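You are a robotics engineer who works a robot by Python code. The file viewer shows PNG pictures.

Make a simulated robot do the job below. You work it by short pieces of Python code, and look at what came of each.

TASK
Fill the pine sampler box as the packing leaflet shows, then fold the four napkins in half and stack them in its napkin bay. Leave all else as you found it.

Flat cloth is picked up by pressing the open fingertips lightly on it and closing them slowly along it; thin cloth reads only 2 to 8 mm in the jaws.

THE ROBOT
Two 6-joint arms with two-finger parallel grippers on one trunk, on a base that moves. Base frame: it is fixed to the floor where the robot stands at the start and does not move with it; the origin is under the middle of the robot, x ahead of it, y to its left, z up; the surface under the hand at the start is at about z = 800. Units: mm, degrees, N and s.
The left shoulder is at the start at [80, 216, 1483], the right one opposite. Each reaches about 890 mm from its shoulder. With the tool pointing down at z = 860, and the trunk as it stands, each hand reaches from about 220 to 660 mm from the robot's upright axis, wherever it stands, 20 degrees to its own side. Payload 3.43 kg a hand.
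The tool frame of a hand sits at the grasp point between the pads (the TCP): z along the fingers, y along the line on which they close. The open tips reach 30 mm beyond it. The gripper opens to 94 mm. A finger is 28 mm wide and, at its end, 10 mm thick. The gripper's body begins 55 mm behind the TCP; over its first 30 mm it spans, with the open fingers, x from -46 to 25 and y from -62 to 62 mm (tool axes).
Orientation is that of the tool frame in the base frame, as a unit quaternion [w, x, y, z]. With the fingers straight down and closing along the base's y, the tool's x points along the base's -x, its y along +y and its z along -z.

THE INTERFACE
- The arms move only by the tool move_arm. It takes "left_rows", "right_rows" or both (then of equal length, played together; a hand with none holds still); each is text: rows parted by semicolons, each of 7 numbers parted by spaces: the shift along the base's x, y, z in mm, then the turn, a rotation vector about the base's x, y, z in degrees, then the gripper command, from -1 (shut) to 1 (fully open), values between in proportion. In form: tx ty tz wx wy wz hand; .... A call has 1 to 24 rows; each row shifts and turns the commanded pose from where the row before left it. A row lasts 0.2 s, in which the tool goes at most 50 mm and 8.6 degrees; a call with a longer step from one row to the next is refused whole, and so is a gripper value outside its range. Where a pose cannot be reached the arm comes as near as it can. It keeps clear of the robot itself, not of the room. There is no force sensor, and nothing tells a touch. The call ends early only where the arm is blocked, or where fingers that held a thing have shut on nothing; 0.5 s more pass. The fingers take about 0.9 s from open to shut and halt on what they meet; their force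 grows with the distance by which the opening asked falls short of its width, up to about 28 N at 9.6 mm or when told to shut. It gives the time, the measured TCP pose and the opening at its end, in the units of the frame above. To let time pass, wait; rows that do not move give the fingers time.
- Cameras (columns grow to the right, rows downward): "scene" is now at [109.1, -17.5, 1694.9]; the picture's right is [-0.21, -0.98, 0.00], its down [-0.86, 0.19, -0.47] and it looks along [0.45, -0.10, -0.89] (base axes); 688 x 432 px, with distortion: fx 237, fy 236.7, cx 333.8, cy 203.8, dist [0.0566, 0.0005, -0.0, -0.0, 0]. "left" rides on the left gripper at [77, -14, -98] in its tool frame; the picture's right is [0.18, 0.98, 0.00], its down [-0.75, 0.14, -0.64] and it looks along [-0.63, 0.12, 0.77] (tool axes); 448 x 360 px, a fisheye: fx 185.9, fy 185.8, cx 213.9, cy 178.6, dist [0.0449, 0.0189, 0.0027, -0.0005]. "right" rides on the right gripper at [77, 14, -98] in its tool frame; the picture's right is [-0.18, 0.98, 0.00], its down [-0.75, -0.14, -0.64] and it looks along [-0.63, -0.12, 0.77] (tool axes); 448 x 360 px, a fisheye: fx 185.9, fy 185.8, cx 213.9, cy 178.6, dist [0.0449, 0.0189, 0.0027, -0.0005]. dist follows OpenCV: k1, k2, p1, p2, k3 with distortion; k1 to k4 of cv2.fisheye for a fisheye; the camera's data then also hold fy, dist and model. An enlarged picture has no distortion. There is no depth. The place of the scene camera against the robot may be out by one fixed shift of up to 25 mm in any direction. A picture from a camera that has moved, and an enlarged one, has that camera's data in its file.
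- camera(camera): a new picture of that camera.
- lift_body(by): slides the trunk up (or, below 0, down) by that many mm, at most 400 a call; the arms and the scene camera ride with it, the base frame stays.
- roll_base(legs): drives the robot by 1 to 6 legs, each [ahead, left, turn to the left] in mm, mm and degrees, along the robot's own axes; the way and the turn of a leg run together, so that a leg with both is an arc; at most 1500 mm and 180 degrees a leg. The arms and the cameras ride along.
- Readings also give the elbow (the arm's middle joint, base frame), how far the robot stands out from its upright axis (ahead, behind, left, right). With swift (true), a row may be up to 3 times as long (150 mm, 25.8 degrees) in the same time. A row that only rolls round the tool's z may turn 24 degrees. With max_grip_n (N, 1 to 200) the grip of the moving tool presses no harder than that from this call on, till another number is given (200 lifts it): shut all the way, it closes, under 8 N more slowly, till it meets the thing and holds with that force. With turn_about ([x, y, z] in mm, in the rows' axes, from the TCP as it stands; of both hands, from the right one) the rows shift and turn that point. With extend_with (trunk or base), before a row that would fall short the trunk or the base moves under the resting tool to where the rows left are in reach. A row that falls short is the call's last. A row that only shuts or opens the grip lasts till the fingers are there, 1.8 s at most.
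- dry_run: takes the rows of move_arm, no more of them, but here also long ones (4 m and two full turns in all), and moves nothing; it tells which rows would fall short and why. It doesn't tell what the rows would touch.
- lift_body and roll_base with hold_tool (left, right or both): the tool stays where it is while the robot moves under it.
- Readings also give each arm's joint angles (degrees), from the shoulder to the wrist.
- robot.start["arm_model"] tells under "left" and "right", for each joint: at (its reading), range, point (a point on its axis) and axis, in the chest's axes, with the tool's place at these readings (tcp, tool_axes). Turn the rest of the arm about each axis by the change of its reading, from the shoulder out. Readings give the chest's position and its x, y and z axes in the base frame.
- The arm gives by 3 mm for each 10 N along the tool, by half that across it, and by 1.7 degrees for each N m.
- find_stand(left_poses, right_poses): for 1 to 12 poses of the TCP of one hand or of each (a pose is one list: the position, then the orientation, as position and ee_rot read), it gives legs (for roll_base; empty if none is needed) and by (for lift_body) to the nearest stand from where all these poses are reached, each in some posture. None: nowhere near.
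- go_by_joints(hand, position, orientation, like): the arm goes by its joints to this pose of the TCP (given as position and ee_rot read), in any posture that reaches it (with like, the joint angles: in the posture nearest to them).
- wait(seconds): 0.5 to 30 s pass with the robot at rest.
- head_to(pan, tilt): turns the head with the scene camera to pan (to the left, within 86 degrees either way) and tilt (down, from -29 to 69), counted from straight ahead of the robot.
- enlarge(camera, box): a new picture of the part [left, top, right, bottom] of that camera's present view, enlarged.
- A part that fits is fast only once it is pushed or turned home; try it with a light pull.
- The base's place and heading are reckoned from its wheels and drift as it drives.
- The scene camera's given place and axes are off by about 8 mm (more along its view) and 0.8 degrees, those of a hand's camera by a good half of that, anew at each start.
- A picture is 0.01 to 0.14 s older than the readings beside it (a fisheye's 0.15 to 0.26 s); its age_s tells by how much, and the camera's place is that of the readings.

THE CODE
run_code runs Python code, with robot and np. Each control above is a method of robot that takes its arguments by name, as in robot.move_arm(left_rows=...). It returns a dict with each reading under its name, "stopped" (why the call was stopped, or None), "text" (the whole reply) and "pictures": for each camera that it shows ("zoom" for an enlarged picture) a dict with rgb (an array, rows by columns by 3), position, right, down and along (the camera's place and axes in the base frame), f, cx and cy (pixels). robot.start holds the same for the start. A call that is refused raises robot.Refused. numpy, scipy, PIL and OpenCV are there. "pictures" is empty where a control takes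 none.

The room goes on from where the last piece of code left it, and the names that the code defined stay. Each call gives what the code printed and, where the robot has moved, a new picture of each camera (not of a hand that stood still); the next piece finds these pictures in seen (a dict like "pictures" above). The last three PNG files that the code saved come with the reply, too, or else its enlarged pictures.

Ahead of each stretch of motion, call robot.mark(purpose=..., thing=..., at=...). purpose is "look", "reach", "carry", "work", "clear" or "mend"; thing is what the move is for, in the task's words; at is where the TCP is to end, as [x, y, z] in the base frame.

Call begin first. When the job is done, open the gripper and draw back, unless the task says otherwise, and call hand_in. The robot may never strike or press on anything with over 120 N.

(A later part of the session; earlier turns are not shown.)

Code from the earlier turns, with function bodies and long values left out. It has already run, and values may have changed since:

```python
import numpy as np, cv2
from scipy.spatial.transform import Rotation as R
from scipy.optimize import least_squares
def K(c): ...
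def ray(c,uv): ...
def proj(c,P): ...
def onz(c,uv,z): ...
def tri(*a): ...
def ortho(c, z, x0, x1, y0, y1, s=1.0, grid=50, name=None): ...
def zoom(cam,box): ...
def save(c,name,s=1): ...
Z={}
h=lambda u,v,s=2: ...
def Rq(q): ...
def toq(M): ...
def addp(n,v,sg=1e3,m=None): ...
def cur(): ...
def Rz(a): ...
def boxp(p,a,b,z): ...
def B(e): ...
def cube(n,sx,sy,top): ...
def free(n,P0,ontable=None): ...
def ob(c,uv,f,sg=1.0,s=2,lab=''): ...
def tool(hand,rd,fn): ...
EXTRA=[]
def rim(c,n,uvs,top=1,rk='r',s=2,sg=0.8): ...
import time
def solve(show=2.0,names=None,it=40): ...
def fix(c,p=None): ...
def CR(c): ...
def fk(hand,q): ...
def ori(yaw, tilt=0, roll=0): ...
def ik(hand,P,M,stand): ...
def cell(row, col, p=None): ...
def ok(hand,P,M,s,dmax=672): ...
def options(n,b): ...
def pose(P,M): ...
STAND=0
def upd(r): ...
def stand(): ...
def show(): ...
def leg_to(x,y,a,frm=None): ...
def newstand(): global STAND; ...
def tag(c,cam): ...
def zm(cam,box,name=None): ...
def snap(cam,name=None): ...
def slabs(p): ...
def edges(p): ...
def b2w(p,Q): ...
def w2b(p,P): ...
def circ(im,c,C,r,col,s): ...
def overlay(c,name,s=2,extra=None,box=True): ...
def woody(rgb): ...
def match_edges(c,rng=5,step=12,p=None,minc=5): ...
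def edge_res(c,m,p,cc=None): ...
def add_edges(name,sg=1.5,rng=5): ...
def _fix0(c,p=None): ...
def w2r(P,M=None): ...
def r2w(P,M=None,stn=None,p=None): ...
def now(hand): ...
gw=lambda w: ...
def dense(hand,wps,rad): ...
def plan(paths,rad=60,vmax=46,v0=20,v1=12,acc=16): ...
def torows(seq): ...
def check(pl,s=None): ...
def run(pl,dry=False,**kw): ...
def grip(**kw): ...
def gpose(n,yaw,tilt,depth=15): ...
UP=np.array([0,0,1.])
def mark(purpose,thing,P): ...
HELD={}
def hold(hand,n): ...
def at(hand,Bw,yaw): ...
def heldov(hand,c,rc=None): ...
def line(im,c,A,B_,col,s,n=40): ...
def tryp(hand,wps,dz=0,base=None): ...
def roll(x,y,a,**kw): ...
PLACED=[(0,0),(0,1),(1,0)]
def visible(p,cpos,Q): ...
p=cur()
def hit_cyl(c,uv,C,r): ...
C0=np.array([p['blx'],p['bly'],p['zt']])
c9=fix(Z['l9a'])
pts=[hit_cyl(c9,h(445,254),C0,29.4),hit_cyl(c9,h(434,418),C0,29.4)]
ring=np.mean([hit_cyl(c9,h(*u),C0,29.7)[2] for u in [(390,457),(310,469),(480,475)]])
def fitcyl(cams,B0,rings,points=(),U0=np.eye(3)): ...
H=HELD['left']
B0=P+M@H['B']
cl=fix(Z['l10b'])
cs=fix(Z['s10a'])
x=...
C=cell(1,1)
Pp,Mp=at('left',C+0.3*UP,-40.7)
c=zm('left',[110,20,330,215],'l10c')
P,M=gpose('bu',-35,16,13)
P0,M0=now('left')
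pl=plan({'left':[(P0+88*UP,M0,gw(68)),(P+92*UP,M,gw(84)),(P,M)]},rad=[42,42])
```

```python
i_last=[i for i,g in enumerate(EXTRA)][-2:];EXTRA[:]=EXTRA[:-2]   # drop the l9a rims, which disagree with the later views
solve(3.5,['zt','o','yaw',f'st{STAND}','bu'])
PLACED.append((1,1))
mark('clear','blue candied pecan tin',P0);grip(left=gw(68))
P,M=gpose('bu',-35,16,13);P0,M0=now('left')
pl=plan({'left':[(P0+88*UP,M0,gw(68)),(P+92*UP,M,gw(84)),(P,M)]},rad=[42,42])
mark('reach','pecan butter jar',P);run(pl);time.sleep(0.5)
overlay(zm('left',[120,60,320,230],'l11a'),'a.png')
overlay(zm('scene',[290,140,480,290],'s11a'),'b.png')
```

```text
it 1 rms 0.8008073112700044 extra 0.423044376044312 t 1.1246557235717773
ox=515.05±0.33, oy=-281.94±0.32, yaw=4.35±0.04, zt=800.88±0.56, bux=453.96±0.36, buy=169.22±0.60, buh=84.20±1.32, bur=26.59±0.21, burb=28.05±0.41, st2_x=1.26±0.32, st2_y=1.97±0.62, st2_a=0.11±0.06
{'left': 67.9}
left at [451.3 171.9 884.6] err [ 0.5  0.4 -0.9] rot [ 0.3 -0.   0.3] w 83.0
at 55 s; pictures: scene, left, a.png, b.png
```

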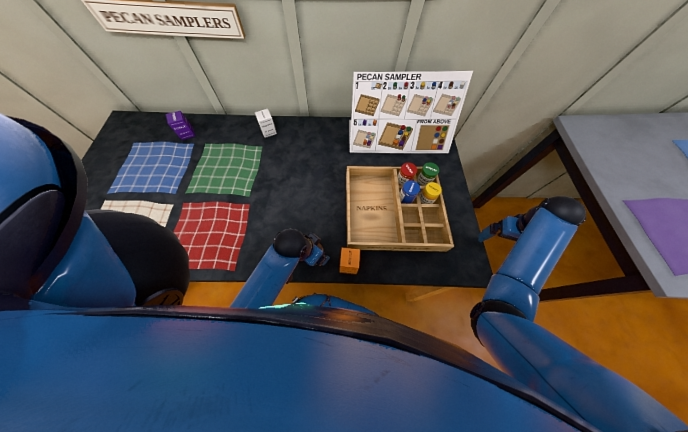

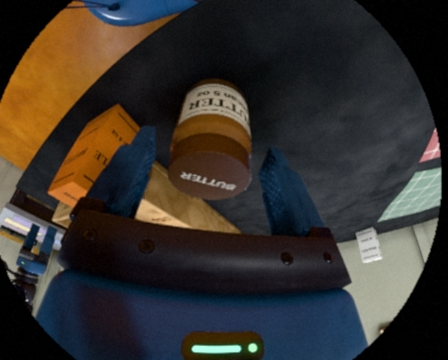

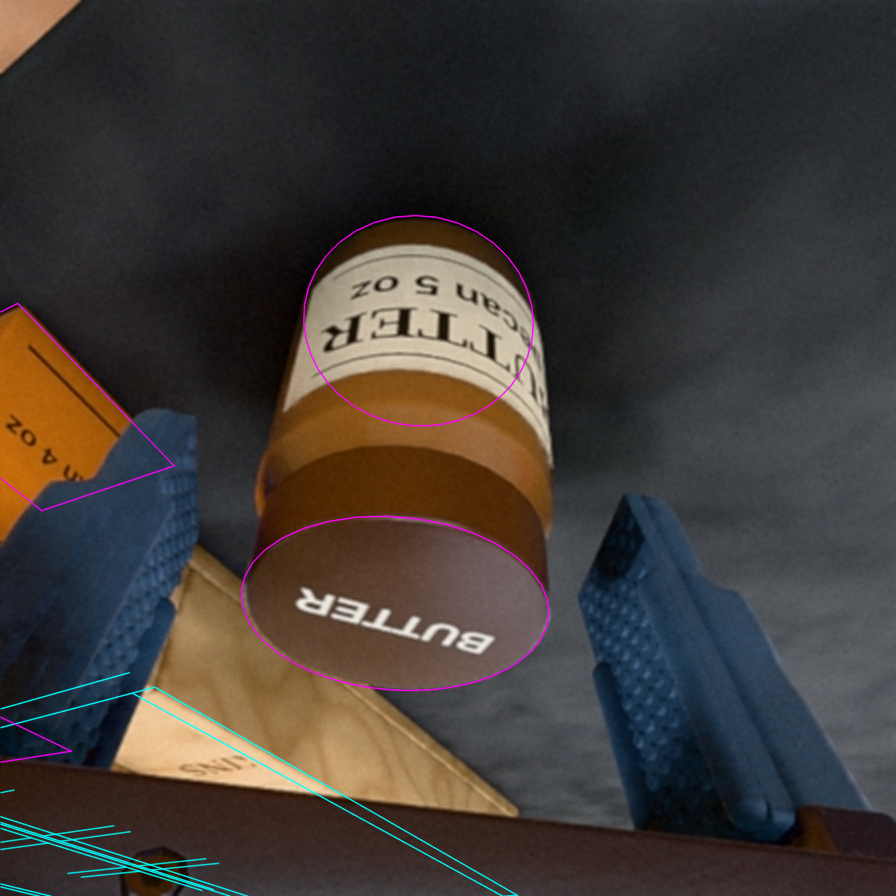

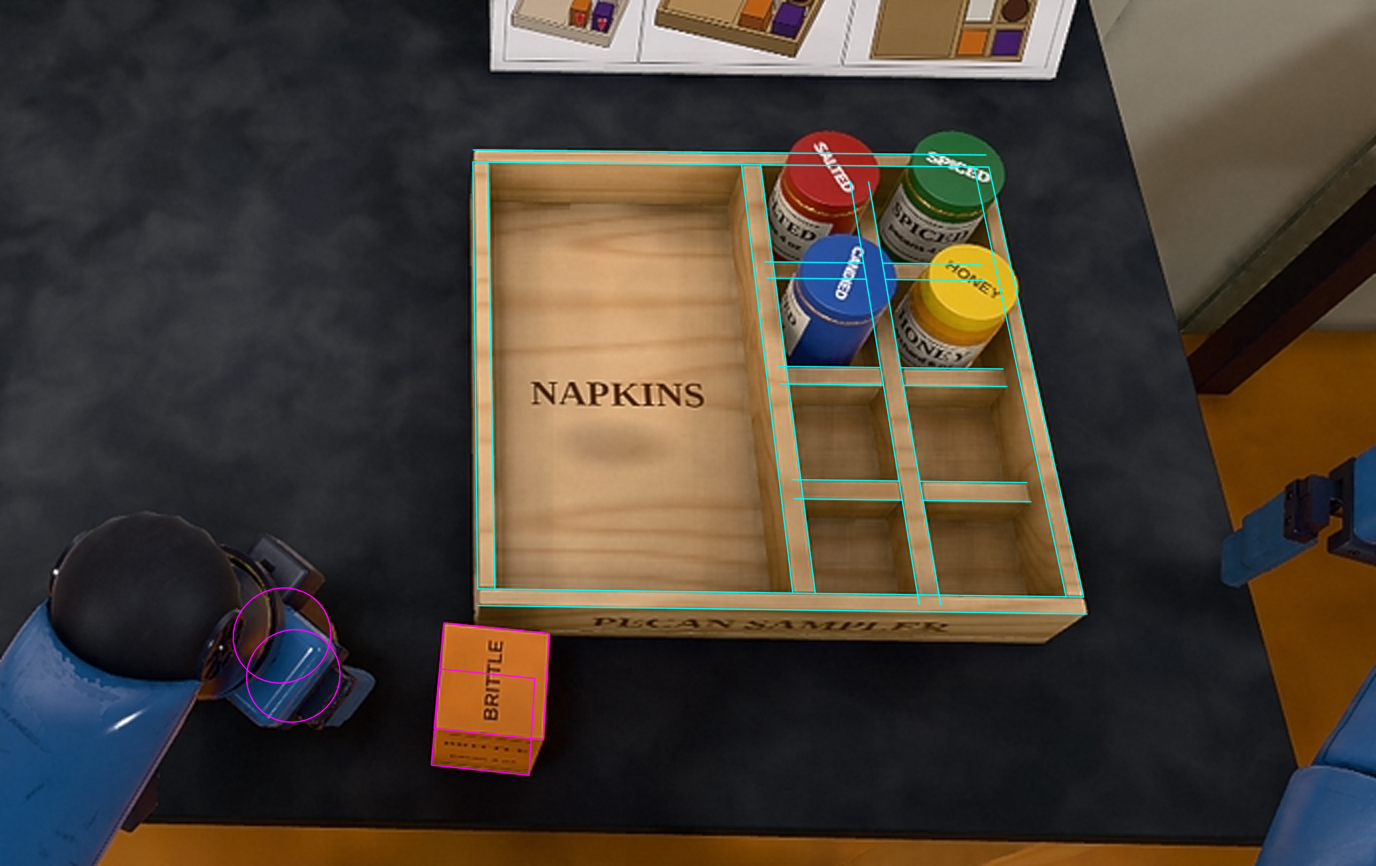

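```python
grip(left=-1);hold('left','bu')
P0,M0=now('left');C=cell(2,0);Ph,Mh=at('left',C+60*UP,-40.7)
pl=plan({'left':[(P0+108*UP+[12,0,0],M0),(Ph+42*UP,Mh),(Ph,Mh)]},rad=[45,35]);check(pl)
mark('carry','pecan butter jar',at('left',C,-40.7)[0]);run(pl);time.sleep(0.5)
c=zm('left',[110,20,330,215],'l12a');overlay(c,'a.png',extra=heldov('left',c,(2,0)))
```

```text
{'left': 56.4}
bottom in tool [19.6 -0.9 81.8]
left 15 rows dmax 622 elbow low [ 254.   267.5 1058.4] qmin [ -41.5  -32.6    0.    61.9   -4.  -105.6  -12.5] qmax [ -9.   35.4   0.  140.9   3.2 -78.5  13.9]
left at [ 628.8 -228.6  955. ] err [-0.6 -0.1  0.2] rot [-0.3  0.1  0.2] w 56.4
bottom - cell (box axes) [-0.7 -0.5 60.2]
at 60 s; pictures: scene, left, a.png
```

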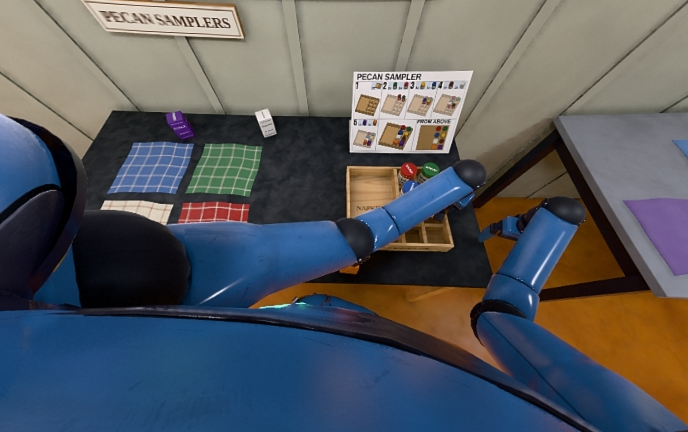

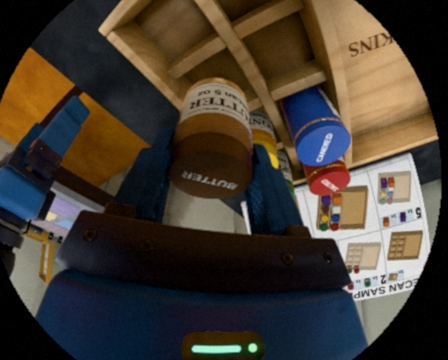

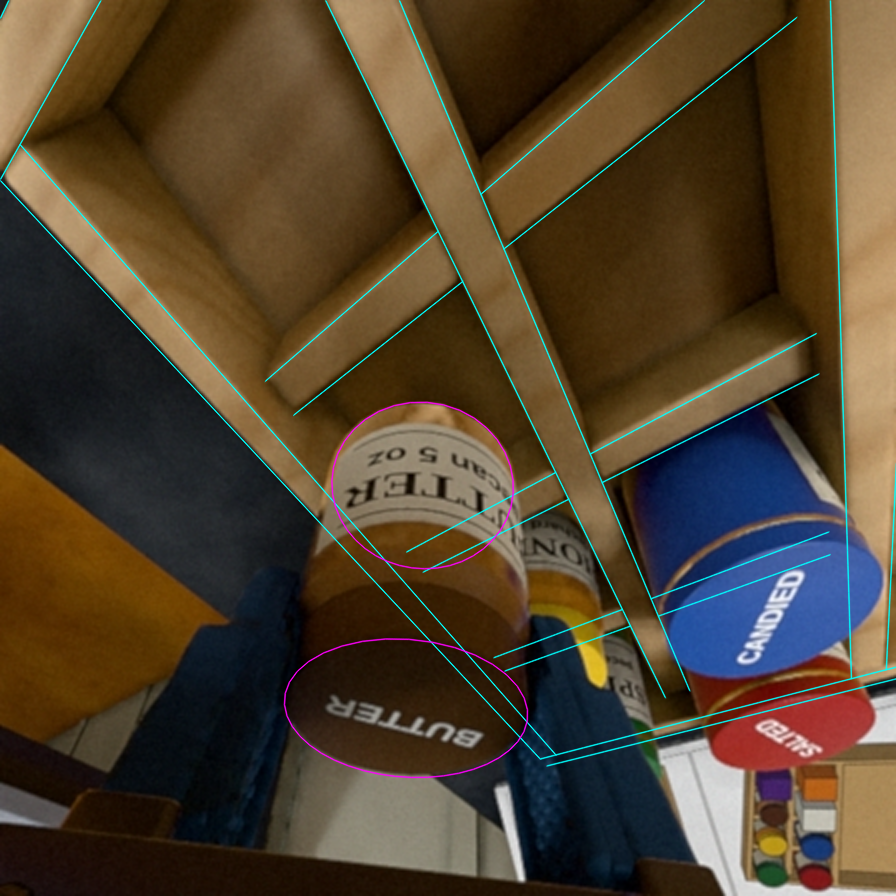

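```python
Pp,Mp=at('left',C+0.3*UP,-40.7)
run(plan({'left':[(Pp,Mp)]},vmax=22,v0=12,v1=6));time.sleep(0.4)
c=zm('left',[110,20,330,215],'l12b');overlay(c,'a.png',extra=heldov('left',c,(2,0)))
p=cur();print({k:round(p[k],1) for k in p if k[:2] in('wh','pu','br')})
res=[]
for by in range(100,260,20):
  for th in (-35,-30,-25,-20):
    bx=383-0.072*by-165;s=(bx,by,th,1423)
    for t in range(10,45,1):
        P,M=gpose('wh',29.5,t,14);M2=ori(4.35,t);P2=cell(2,1)+80*UP-14*M2[:,2]
        if ok('left',P,M,s,668) and ok('left',P2,M2,s,668) and ok('left',P2+110*UP,M2,s): res.append((t,round(bx),by,th,ik('left',P2,M2,s)[0]));break
for r_ in sorted(res,key=lambda r:r[0])[:10]: print(r_)
```

```text
left at [ 629.2 -227.7  895. ] err [-0.2  0.8 -0.1] rot [-0.1  0.  -0.3] w 56.4
bottom - cell (box axes) [-0.1  0.6  0.2]
{'brx': np.float64(436.9), 'bry': np.float64(53.7), 'bra': np.float64(-0.7), 'brw': np.float64(56.9), 'brh': np.float64(93.1), 'pux': np.float64(958.6), 'puy': np.float64(810.7), 'pua': np.float64(29.5), 'puw': np.float64(56.6), 'puh': np.float64(94.1), 'whx': np.float64(1010.1), 'why': np.float64(456.6), 'wha': np.float64(29.5), 'whw': np.float64(56.7), 'whh': np.float64(93.8)}
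(13, 201, 240, -35, array([-35.4,  36.2,   0. ,  51.8, -12.6, -84.6,  75.6]))
(14, 204, 200, -35, array([-34.7,  27.6,   0. ,  66.2, -13.4, -89.9,  73.6]))
(14, 202, 220, -35, array([-35.2,  31.6,   0. ,  59.6, -13.5, -87.5,  74.8]))
(15, 205, 180, -35, array([-34.4,  23.8,   0. ,  72.1, -14.4, -91.6,  72.8]))
(16, 206, 160, -35, array([-34.2,  20.2,   0. ,  77.4, -15.3, -92.9,  72.1]))
(17, 208, 140, -35, array([-33.9,  16.8,   0. ,  82.3, -16.3, -93.9,  71.4]))
(17, 202, 220, -30, array([-40.7,  35.3,   0. ,  52.6, -16.5, -83.7,  76.3]))
(17, 201, 240, -30, array([-41.2,  40.5,   0. ,  43.3, -16.7, -79.9,  78. ]))
(18, 205, 180, -30, array([-39.9,  26.9,   0. ,  66.6, -17.3, -88.6,  74. ]))
(18, 204, 200, -30, array([-40.5,  30.8,   0. ,  60.2, -17.4, -86.3,  75.3]))
at 61 s; pictures: scene, left, a.png
```

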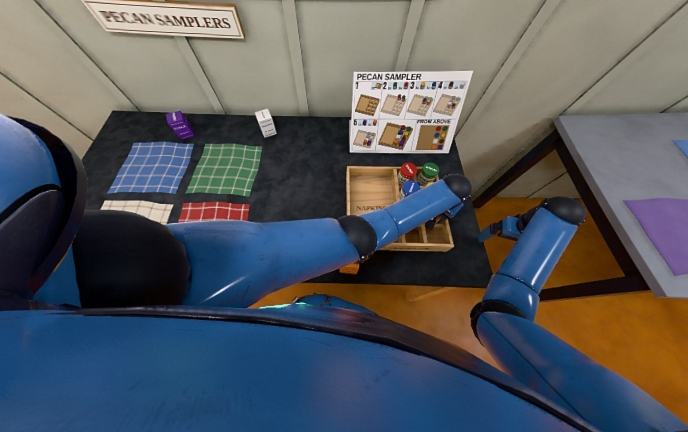

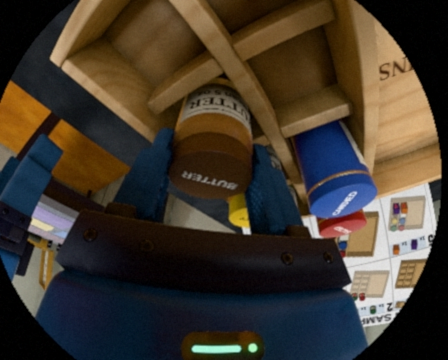

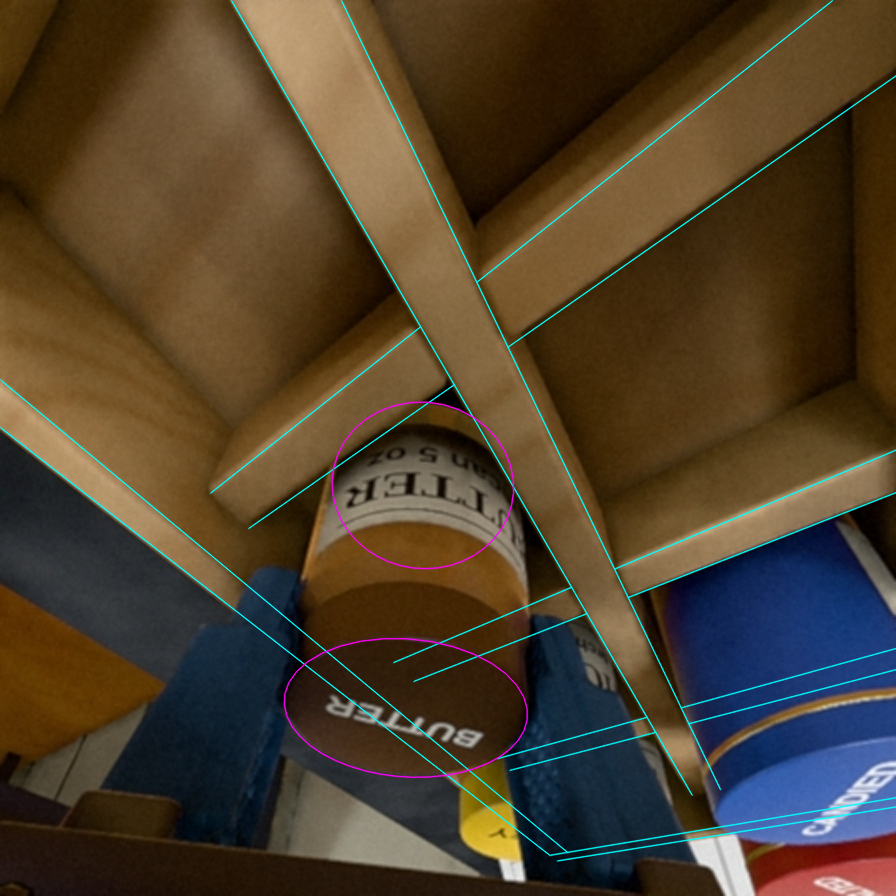

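```python
PLACED.append((2,0))
P0,M0=now('left')
mark('clear','pecan butter jar',P0+90*UP);grip(left=gw(65))
run(plan({'left':[(P0+90*UP,M0)]},v1=25))
P,M=gpose('wh',29.5,20,14)
mark('reach','white pralines carton',P);roll(198,200,-32);time.sleep(0.5)
snap('left','l13raw');snap('right','r13raw');zm('scene',[215,130,430,310],'s13a')
def register(names,show_=()):
    for rng in (6,3):
        for n in names: add_edges(n,rng=rng)
        solve(3.5,['zt','o','yaw',f'st{STAND}',*show_])
register(['l13raw','s13a','r13raw'],['wh'])
overlay(Z['l13raw'],'a.png');overlay(Z['s13a'],'b.png')
```

```text
{'left': 65.3}
left at [ 629.1 -227.7  985.8] err [-0.1 -0.   0.8] rot [0. 0. 0.] w 65.3
[195.9, 204.1, -32.1]
l13raw 126 rms 1.4
s13a 132 rms 1.5
r13raw 66 rms 1.87
it 1 rms 0.807413643639574 extra 0.4683543949294849 t 1.3759779930114746
ox=515.08±0.33, oy=-282.00±0.31, yaw=4.38±0.04, zt=800.89±0.55, whx=1009.87±0.96, why=456.70±0.68, wha=29.49±0.38, whw=56.70±0.38, whh=93.84±0.53, st3_x=1.65±0.65, st3_y=4.14±0.74, st3_a=0.11±0.09
l13raw 129 rms 0.33
s13a 128 rms 0.35
r13raw 73 rms 0.52
it 1 rms 0.8004599511450026 extra 0.4095872289945423 t 1.391897439956665
ox=515.09±0.33, oy=-281.94±0.31, yaw=4.36±0.04, zt=800.87±0.55, whx=1010.01±0.96, why=456.67±0.68, wha=29.49±0.38, whw=56.70±0.38, whh=93.83±0.53, st3_x=1.04±0.64, st3_y=3.75±0.74, st3_a=0.18±0.09
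at 65 s; pictures: scene, right, left, a.png, b.png
```

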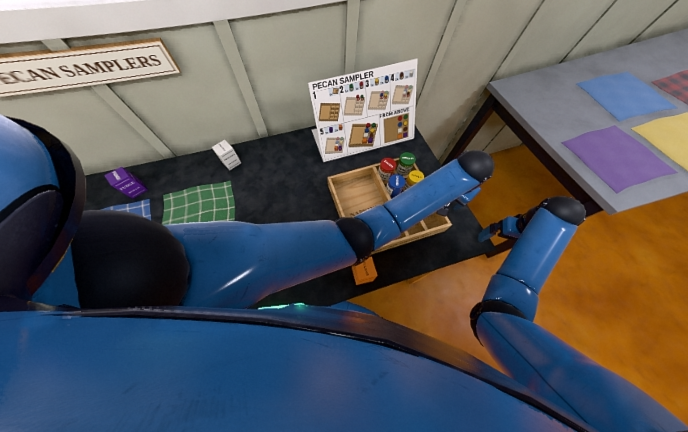

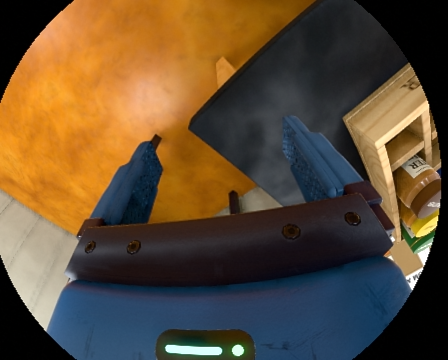

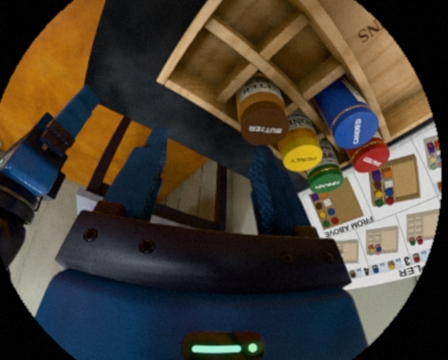

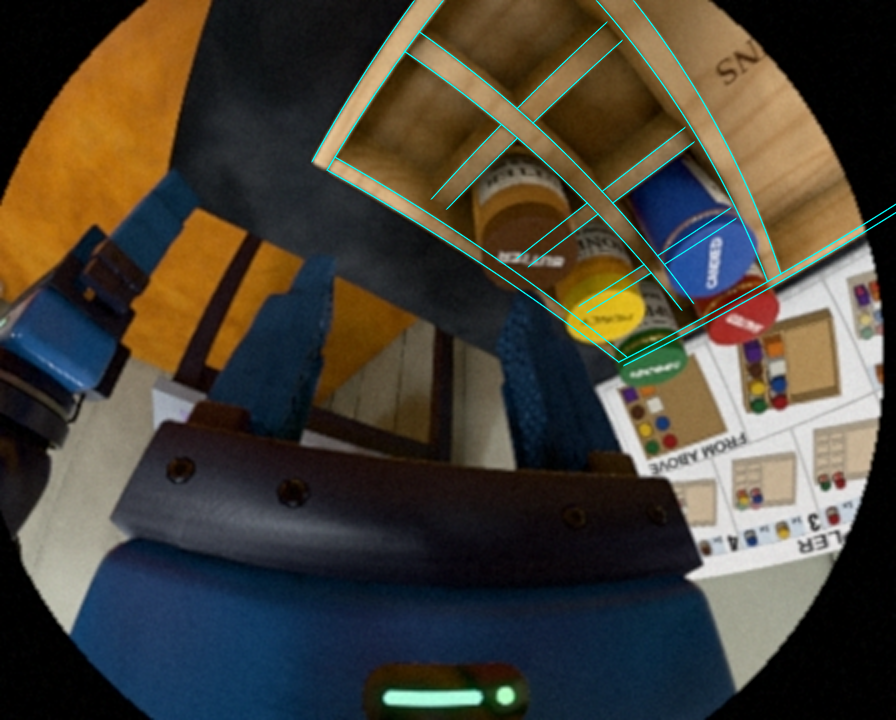

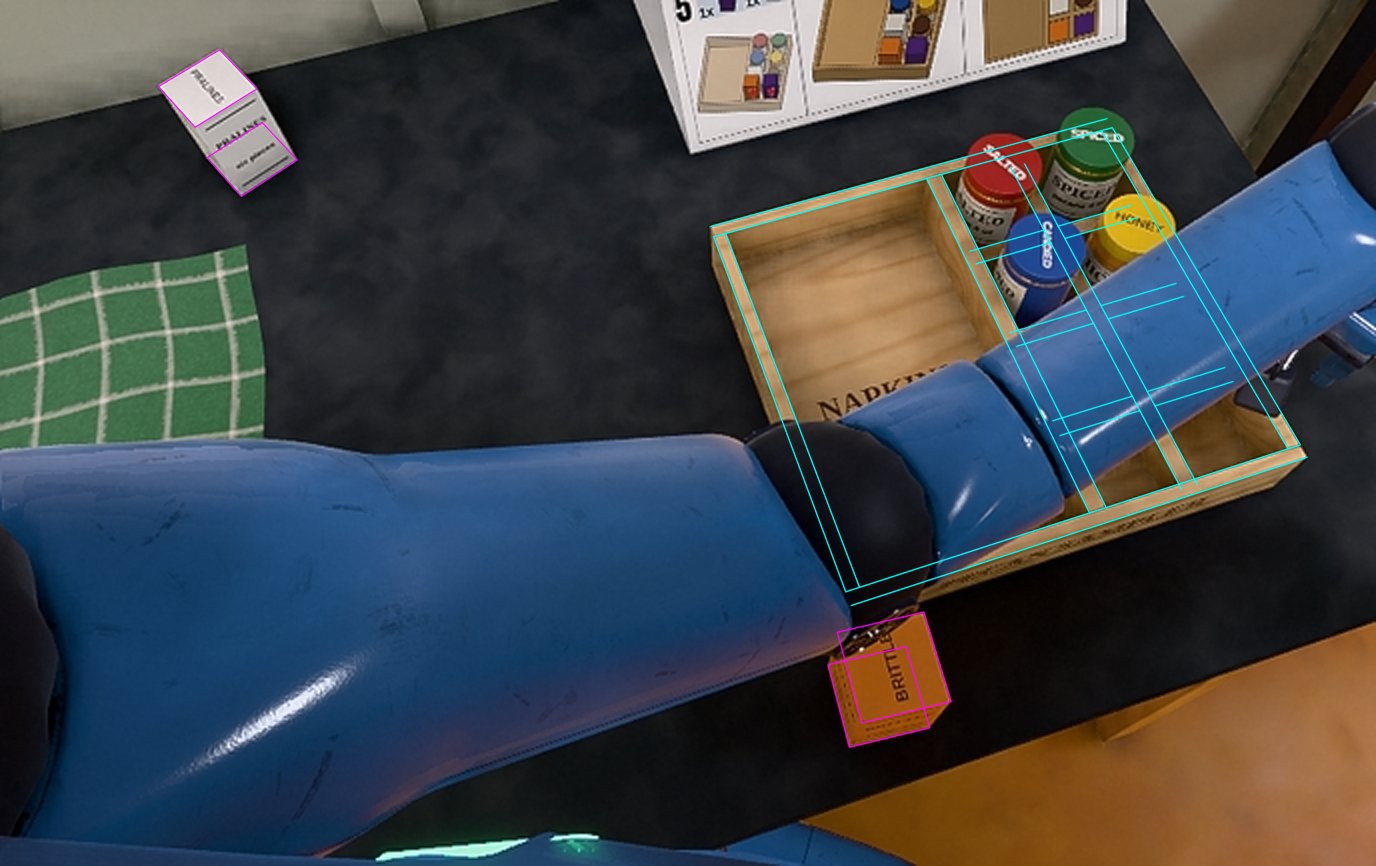

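```python
P,M=gpose('wh',29.5,20,14)
pl=plan({'left':[([800,200,990],ori(-10,20),gw(80)),(P-50*M[:,2]+32*UP,M,gw(86)),(P,M)]},rad=[150,40]);check(pl)
t=robot.dry_run(left_rows=';'.join(torows(pl['left'])[:24]))['text'];print(t)
if 'every row' in t:
    run(pl);time.sleep(0.5)
    overlay(zm('left',[120,60,320,230],'l14a'),'a.png')
```

```text
left 22 rows dmax 662 elbow low [ 445.6  301.6 1067.2] qmin [-41.3   6.8   0.   41.4  -8.4 -99.4  11.1] qmax [ 39.1  40.1   0.  110.9  -3.7 -63.2  24.9]
every row is in reach
left at [1005.2  453.3  894.2] err [-0.7 -1.   0.3] rot [0.1 0.  0.1] w 86.4
at 70 s; pictures: scene, left, a.png
```

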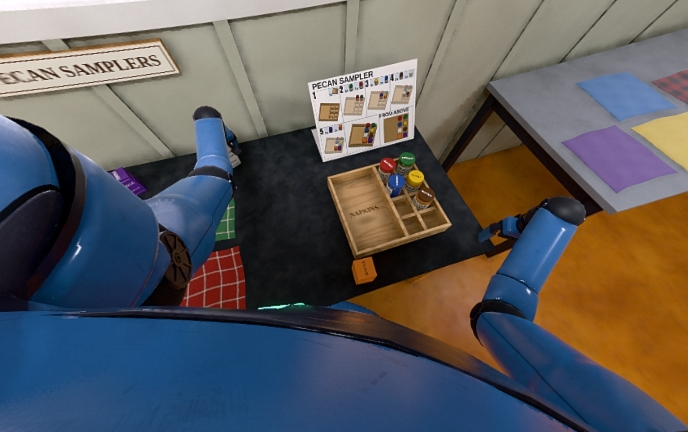

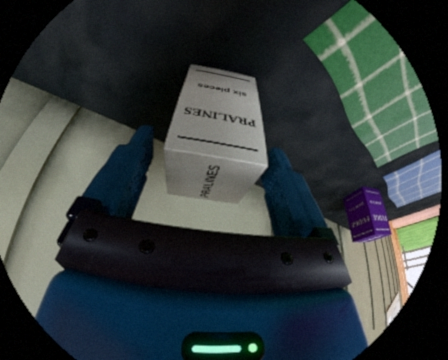

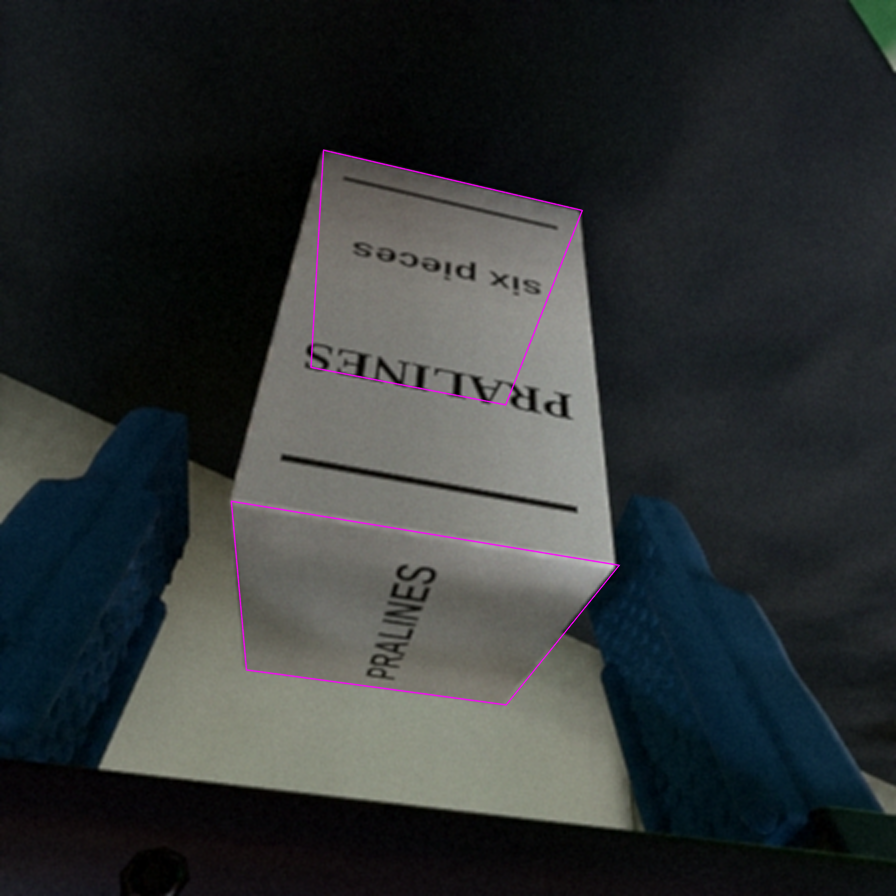

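```python
grip(left=-1,max_grip_n=16);hold('left','wh')
P0,M0=now('left');C=cell(2,1);yb=cur()['yaw'];Ph,Mh=at('left',C+60*UP,yb);Pm,Mm=at('left',[740,160,922],10)
pl=plan({'left':[(P0+75*UP+[-12,-6,0],M0),(Pm,Mm),(Ph+52*UP,Mh),(Ph,Mh)]},rad=[50,120,35]);check(pl)
mark('carry','white pralines carton',at('left',C,yb)[0]);run(pl);time.sleep(0.5)
c=zm('left',[110,20,330,215],'l15a');overlay(c,'a.png',extra=heldov('left',c,(2,1)))
c=zm('scene',[365,150,455,240],'s15a');overlay(c,'b.png',extra=heldov('left',c))
```

```text
{'left': 60.7}
bottom in tool [26.5  0.2 89.5]
left 21 rows dmax 662 elbow low [ 439.2  300.  1066.3] qmin [ -39.3    6.1    0.    41.4  -19.9 -110.1   22.9] qmax [ 39.   40.2   0.  116.1  -7.9 -63.4  72.6]
left at [ 620.2 -153.   964. ] err [-0.5  0.5  0. ] rot [ 0.1 -0.  -0.1] w 60.5
bottom - cell (box axes) [-0.4  0.6 60. ]
at 77 s; pictures: scene, left, a.png, b.png
```

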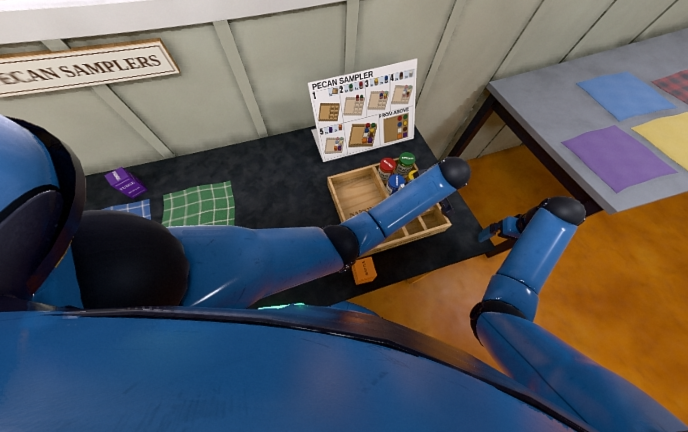

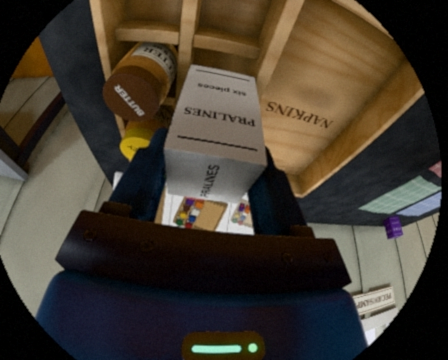

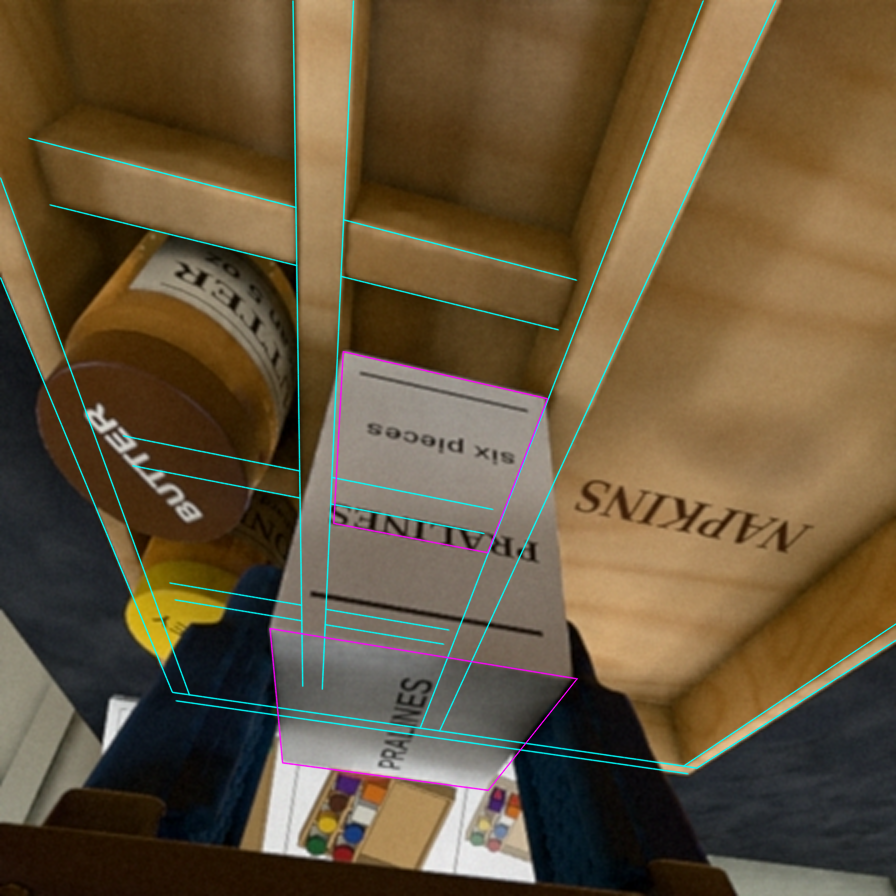

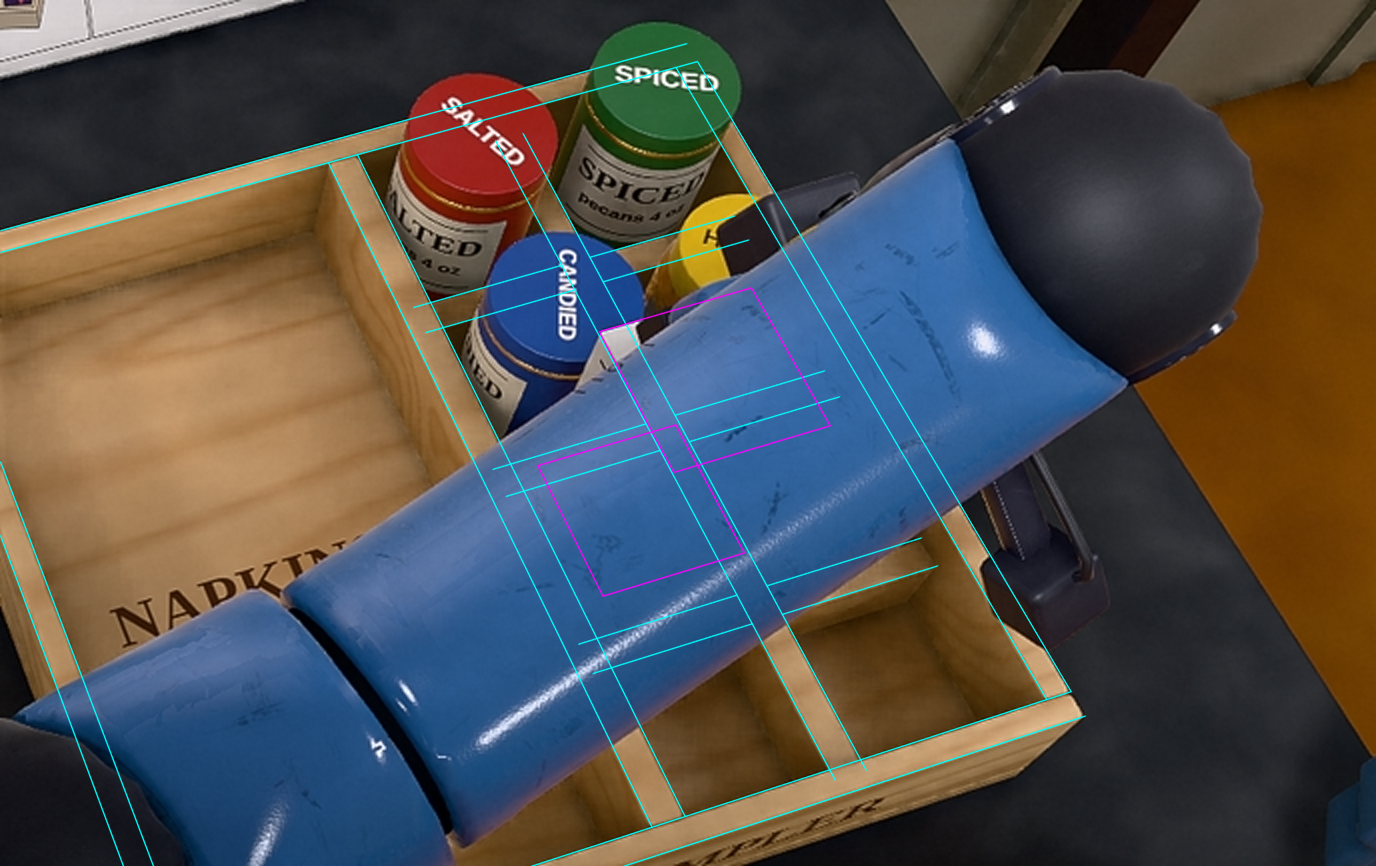

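```python
Pp,Mp=at('left',C+0.3*UP,yb)
run(plan({'left':[(Pp,Mp)]},vmax=22,v0=12,v1=6));time.sleep(0.4)
c=zm('left',[110,20,330,215],'l15b');overlay(c,'a.png',extra=heldov('left',c,(2,1)))
for b in [(165,400,-30),(160,450,-25),(160,500,-20),(160,520,-10),(160,560,0),(160,600,0)]:
    s=(*b,1423)
    print(b,[(t,round(ik('left',*gpose('pu',29.5,t,12),s)[1])) for t in (10,15,20,25,30)],ik('left',*gpose('pu',29.5,25,12),s)[0])
```

```text
left at [ 620.7 -154.1  904.2] err [ 0.  -0.6 -0.1] rot [ 0.1 -0.  -0.1] w 60.5
bottom - cell (box axes) [ 0.1 -0.5  0.2]
(165, 400, -30) [(10, 711), (15, 697), (20, 684), (25, 672), (30, 662)] [ 52.1  43.6   0.   33.9  -3.9 -52.7   9. ]
(160, 450, -25) [(10, 707), (15, 693), (20, 680), (25, 669), (30, 660)] [ 40.5  42.3   0.   36.4  -7.2 -54.6  17. ]
(160, 500, -20) [(10, 707), (15, 693), (20, 681), (25, 670), (30, 661)] [ 29.   42.6   0.   35.7 -10.4 -55.2  24.7]
(160, 520, -10) [(10, 730), (15, 716), (20, 704), (25, 694), (30, 685)] None
(160, 560, 0) [(10, 759), (15, 746), (20, 734), (25, 724), (30, 716)] None
(160, 600, 0) [(10, 759), (15, 747), (20, 735), (25, 726), (30, 718)] None
at 78 s; pictures: scene, left, a.png
```

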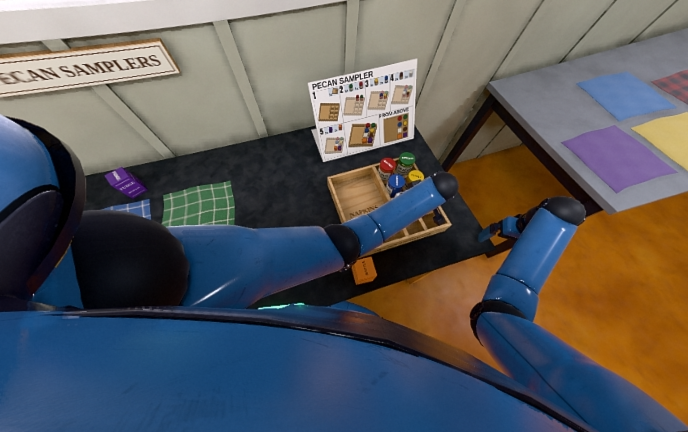

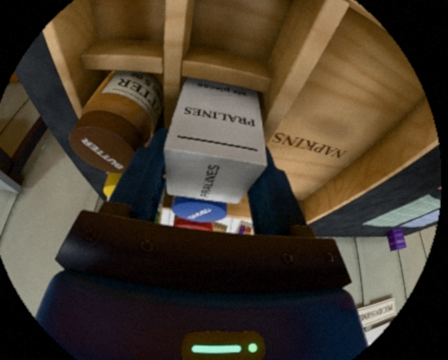

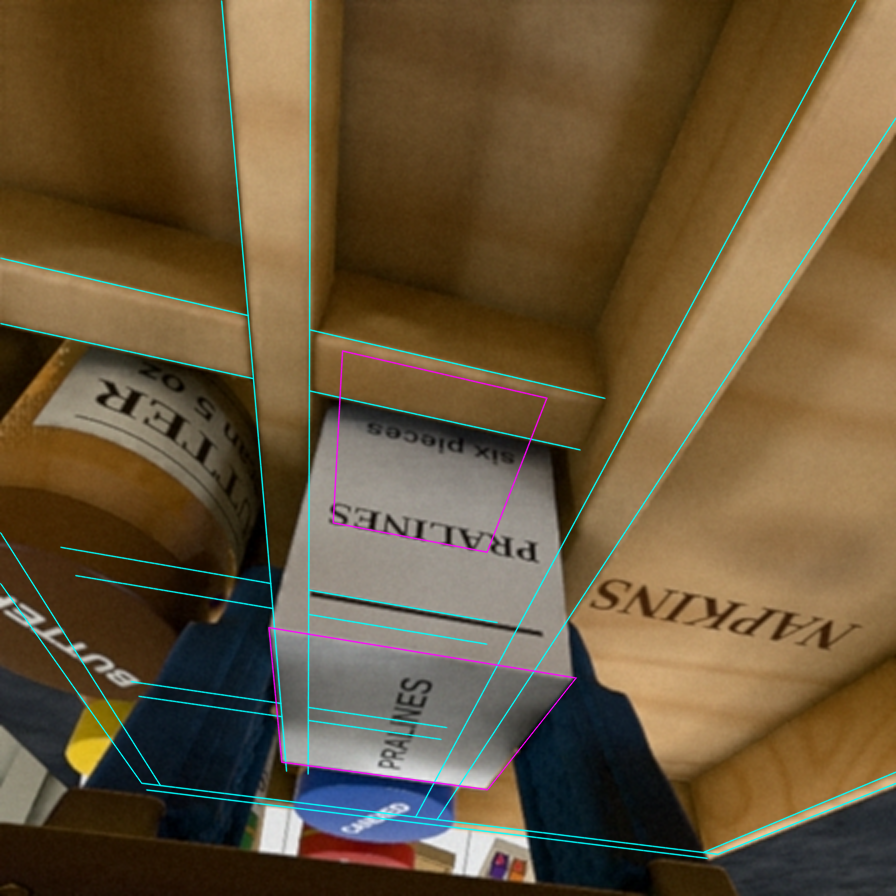

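```python
PLACED.append((2,1))
P0,M0=now('left')
mark('clear','white pralines carton',P0+85*UP);grip(left=gw(67.5))
PR,MR=now('right')
pl=plan({'left':[(P0+85*UP,M0)],'right':[(PR+100*UP,ori(-32,16))]},v1=25);check(pl);run(pl)
P,M=gpose('pu',29.5,20,14)
mark('reach','purple fudge carton',P);roll(180,490,-28);time.sleep(0.5)
snap('left','l16raw');snap('right','r16raw');zm('scene',[330,150,560,330],'s16a');zm('scene',[150,125,330,250],'s16b')
overlay(Z['l16raw'],'a.png');overlay(Z['s16b'],'b.png')
```

```text
{'left': 67.4}
left 5 rows dmax 628 elbow low [ 447.3  138.3 1130.2] qmin [-39.3  30.7   0.   59.3 -19.6 -99.8  71.2] qmax [-39.2  31.5   0.   73.9 -19.3 -85.6  76. ]
right 5 rows dmax 566 elbow low [ 208.7 -113.2 1075.3] qmin [  21.9   11.7    0.    81.1    0.  -102.5  -22.5] qmax [ 24.8  17.    0.  105.5   6.8 -98.1 -21.9]
left at [ 620.2 -153.9  989.3] err [-0.5  0.2  0.1] rot [-0.   0.1  0. ] w 67.4
right at [ 423.  -389.1  990.3] err [ 0.1  0.5 -0.1] rot [-0.2  0.   0. ] w 94.1
[189.5, 488.7, -28.7]
at 83 s; pictures: scene, right, left, a.png, b.png
```

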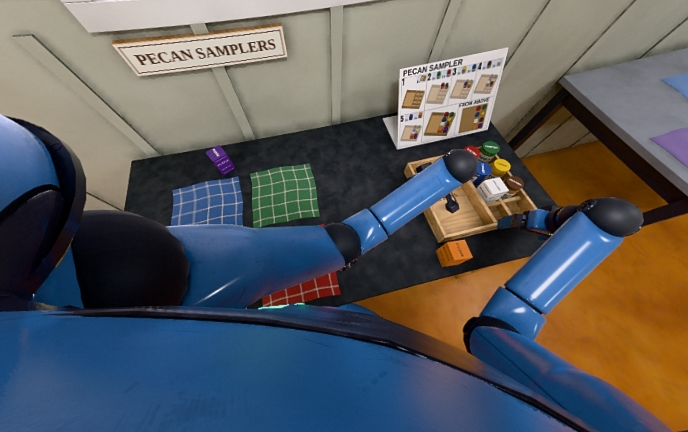

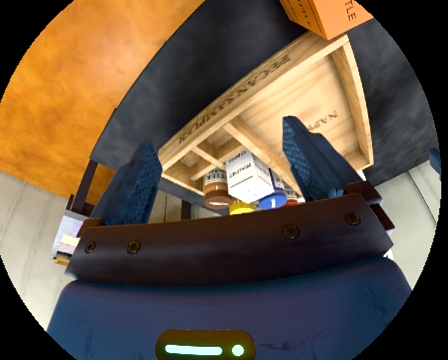

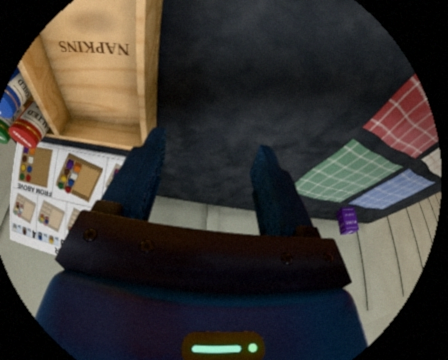

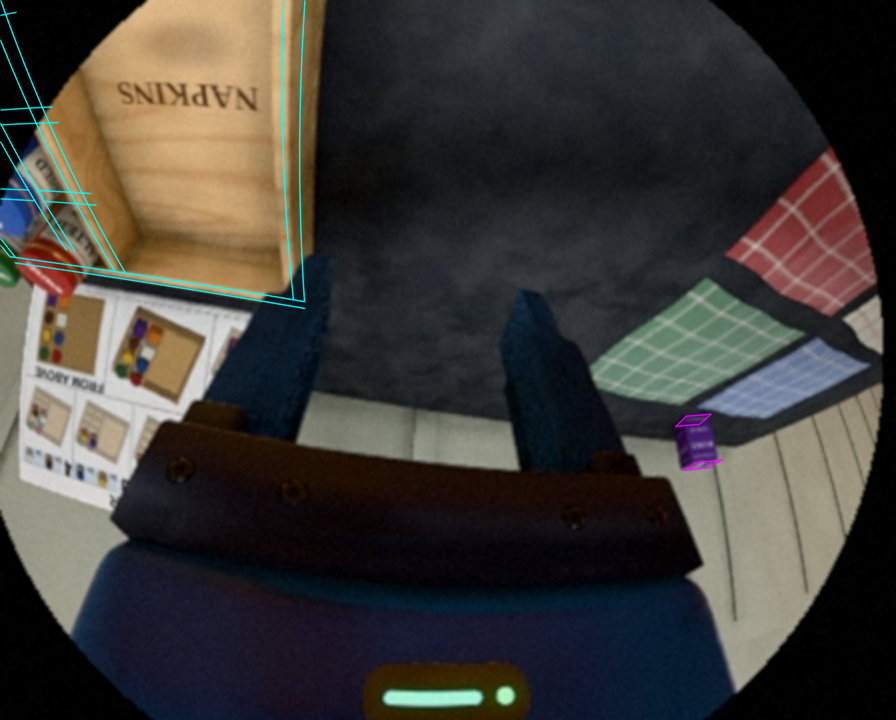

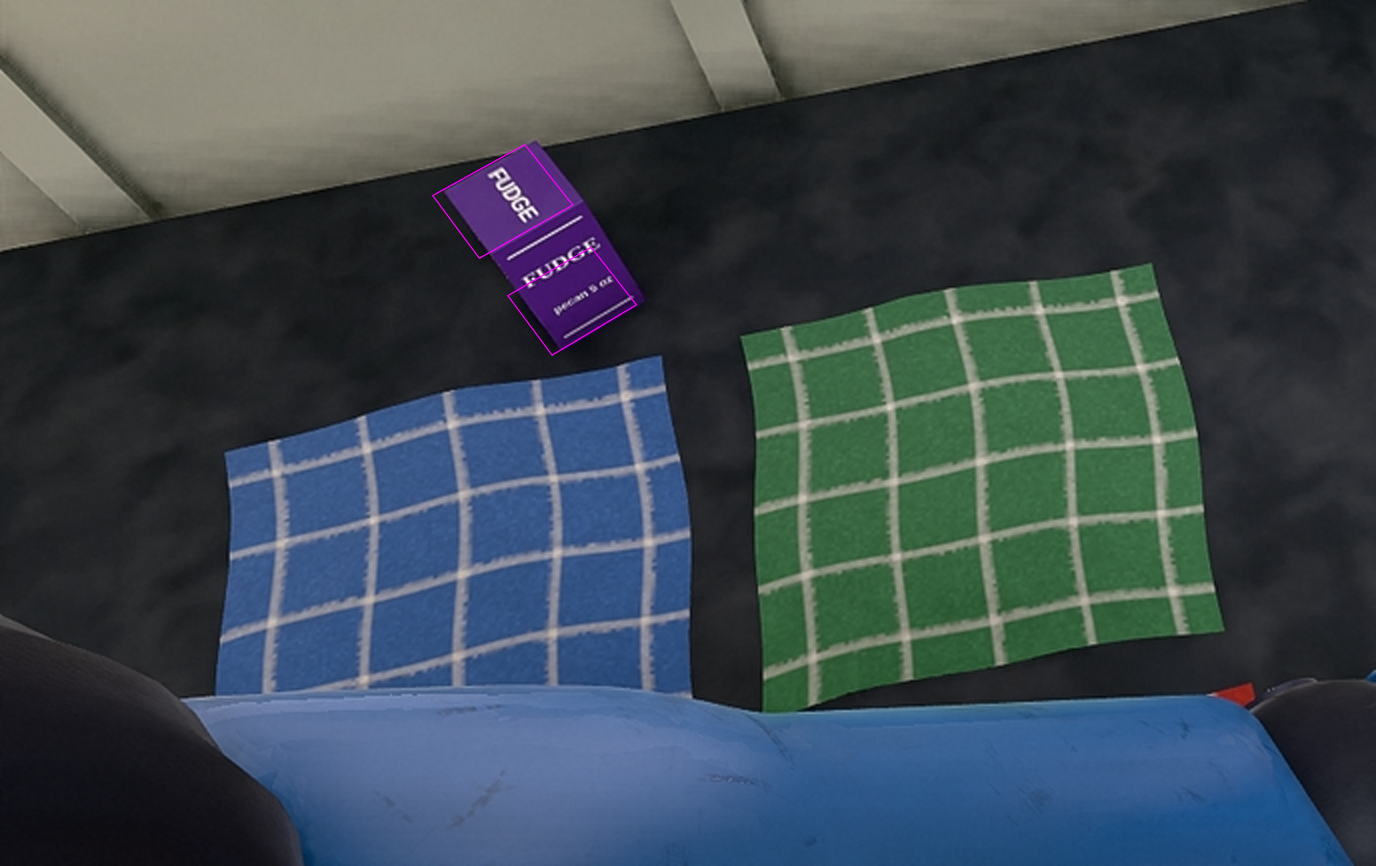

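```python
for uv,a in [((537,141),(1,-1,1)),((442,191),(1,1,1)),((583,202),(-1,-1,1)),((561,352),(-1,1,0)),((645,301),(-1,-1,0))]: ob('s16b',uv,cube('pu',*a))
ob('s16b',(740,337),free('n3',[0,0],2));ob('s16b',(661,355),free('n4',[0,0],2));ob('s16b',(1224,631),free('n2',[0,0],1))
solve(3.5,[f'st{STAND}','pu'])
register(['l16raw','s16a','r16raw'],['pu'])
P,M=gpose('pu',29.5,20,14)
pl=plan({'left':[(P-50*M[:,2]+35*UP,M,gw(86)),(P,M)]},rad=[40]);check(pl)
t=robot.dry_run(left_rows=';'.join(torows(pl['left'])[:24]))['text'];print(t)
if 'every row' in t:
    run(pl);time.sleep(0.5)
    overlay(zm('left',[120,60,320,230],'l17a'),'a.png')
```

```text
it 1 rms 0.7860814706504277 extra 0.4099686802383763 t 1.3399872779846191
pux=958.12±1.01, puy=810.31±0.98, pua=29.48±0.31, puw=56.62±0.30, puh=94.14±0.37, st4_x=-0.54±1.03, st4_y=5.39±2.31, st4_a=0.44±0.17
l16raw 83 rms 1.64
s16a 150 rms 1.3
r16raw 144 rms 1.13
it 1 rms 0.7930013083296459 extra 0.4488301079395566 t 1.4491822719573975
ox=515.66±0.29, oy=-282.10±0.29, yaw=4.34±0.04, zt=800.45±0.53, pux=959.76±0.80, puy=811.64±0.81, pua=29.46±0.30, puw=56.71±0.30, puh=94.16±0.37, st4_x=-0.67±0.43, st4_y=7.83±0.43, st4_a=0.36±0.04
l16raw 80 rms 0.58
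s16a 149 rms 0.42
r16raw 146 rms 0.62
it 1 rms 0.795247705039492 extra 0.40767853807647586 t 1.421586275100708
ox=515.67±0.29, oy=-282.10±0.29, yaw=4.34±0.04, zt=800.45±0.53, pux=959.70±0.80, puy=811.59±0.81, pua=29.46±0.30, puw=56.70±0.30, puh=94.18±0.37, st4_x=-0.81±0.43, st4_y=7.80±0.43, st4_a=0.35±0.04
left 20 rows dmax 643 elbow low [ 454.6  592.8 1073.2] qmin [ -40.1   10.6    0.    52.4  -19.5 -104.    16.7] qmax [ 41.7  34.    0.  104.6  -5.7 -67.3  71.8]
every row is in reach
left at [955.  810.6 893.9] err [-0.6  1.4  0.1] rot [-0.2 -0.1  0.2] w 84.5
at 88 s; pictures: scene, left, a.png
```

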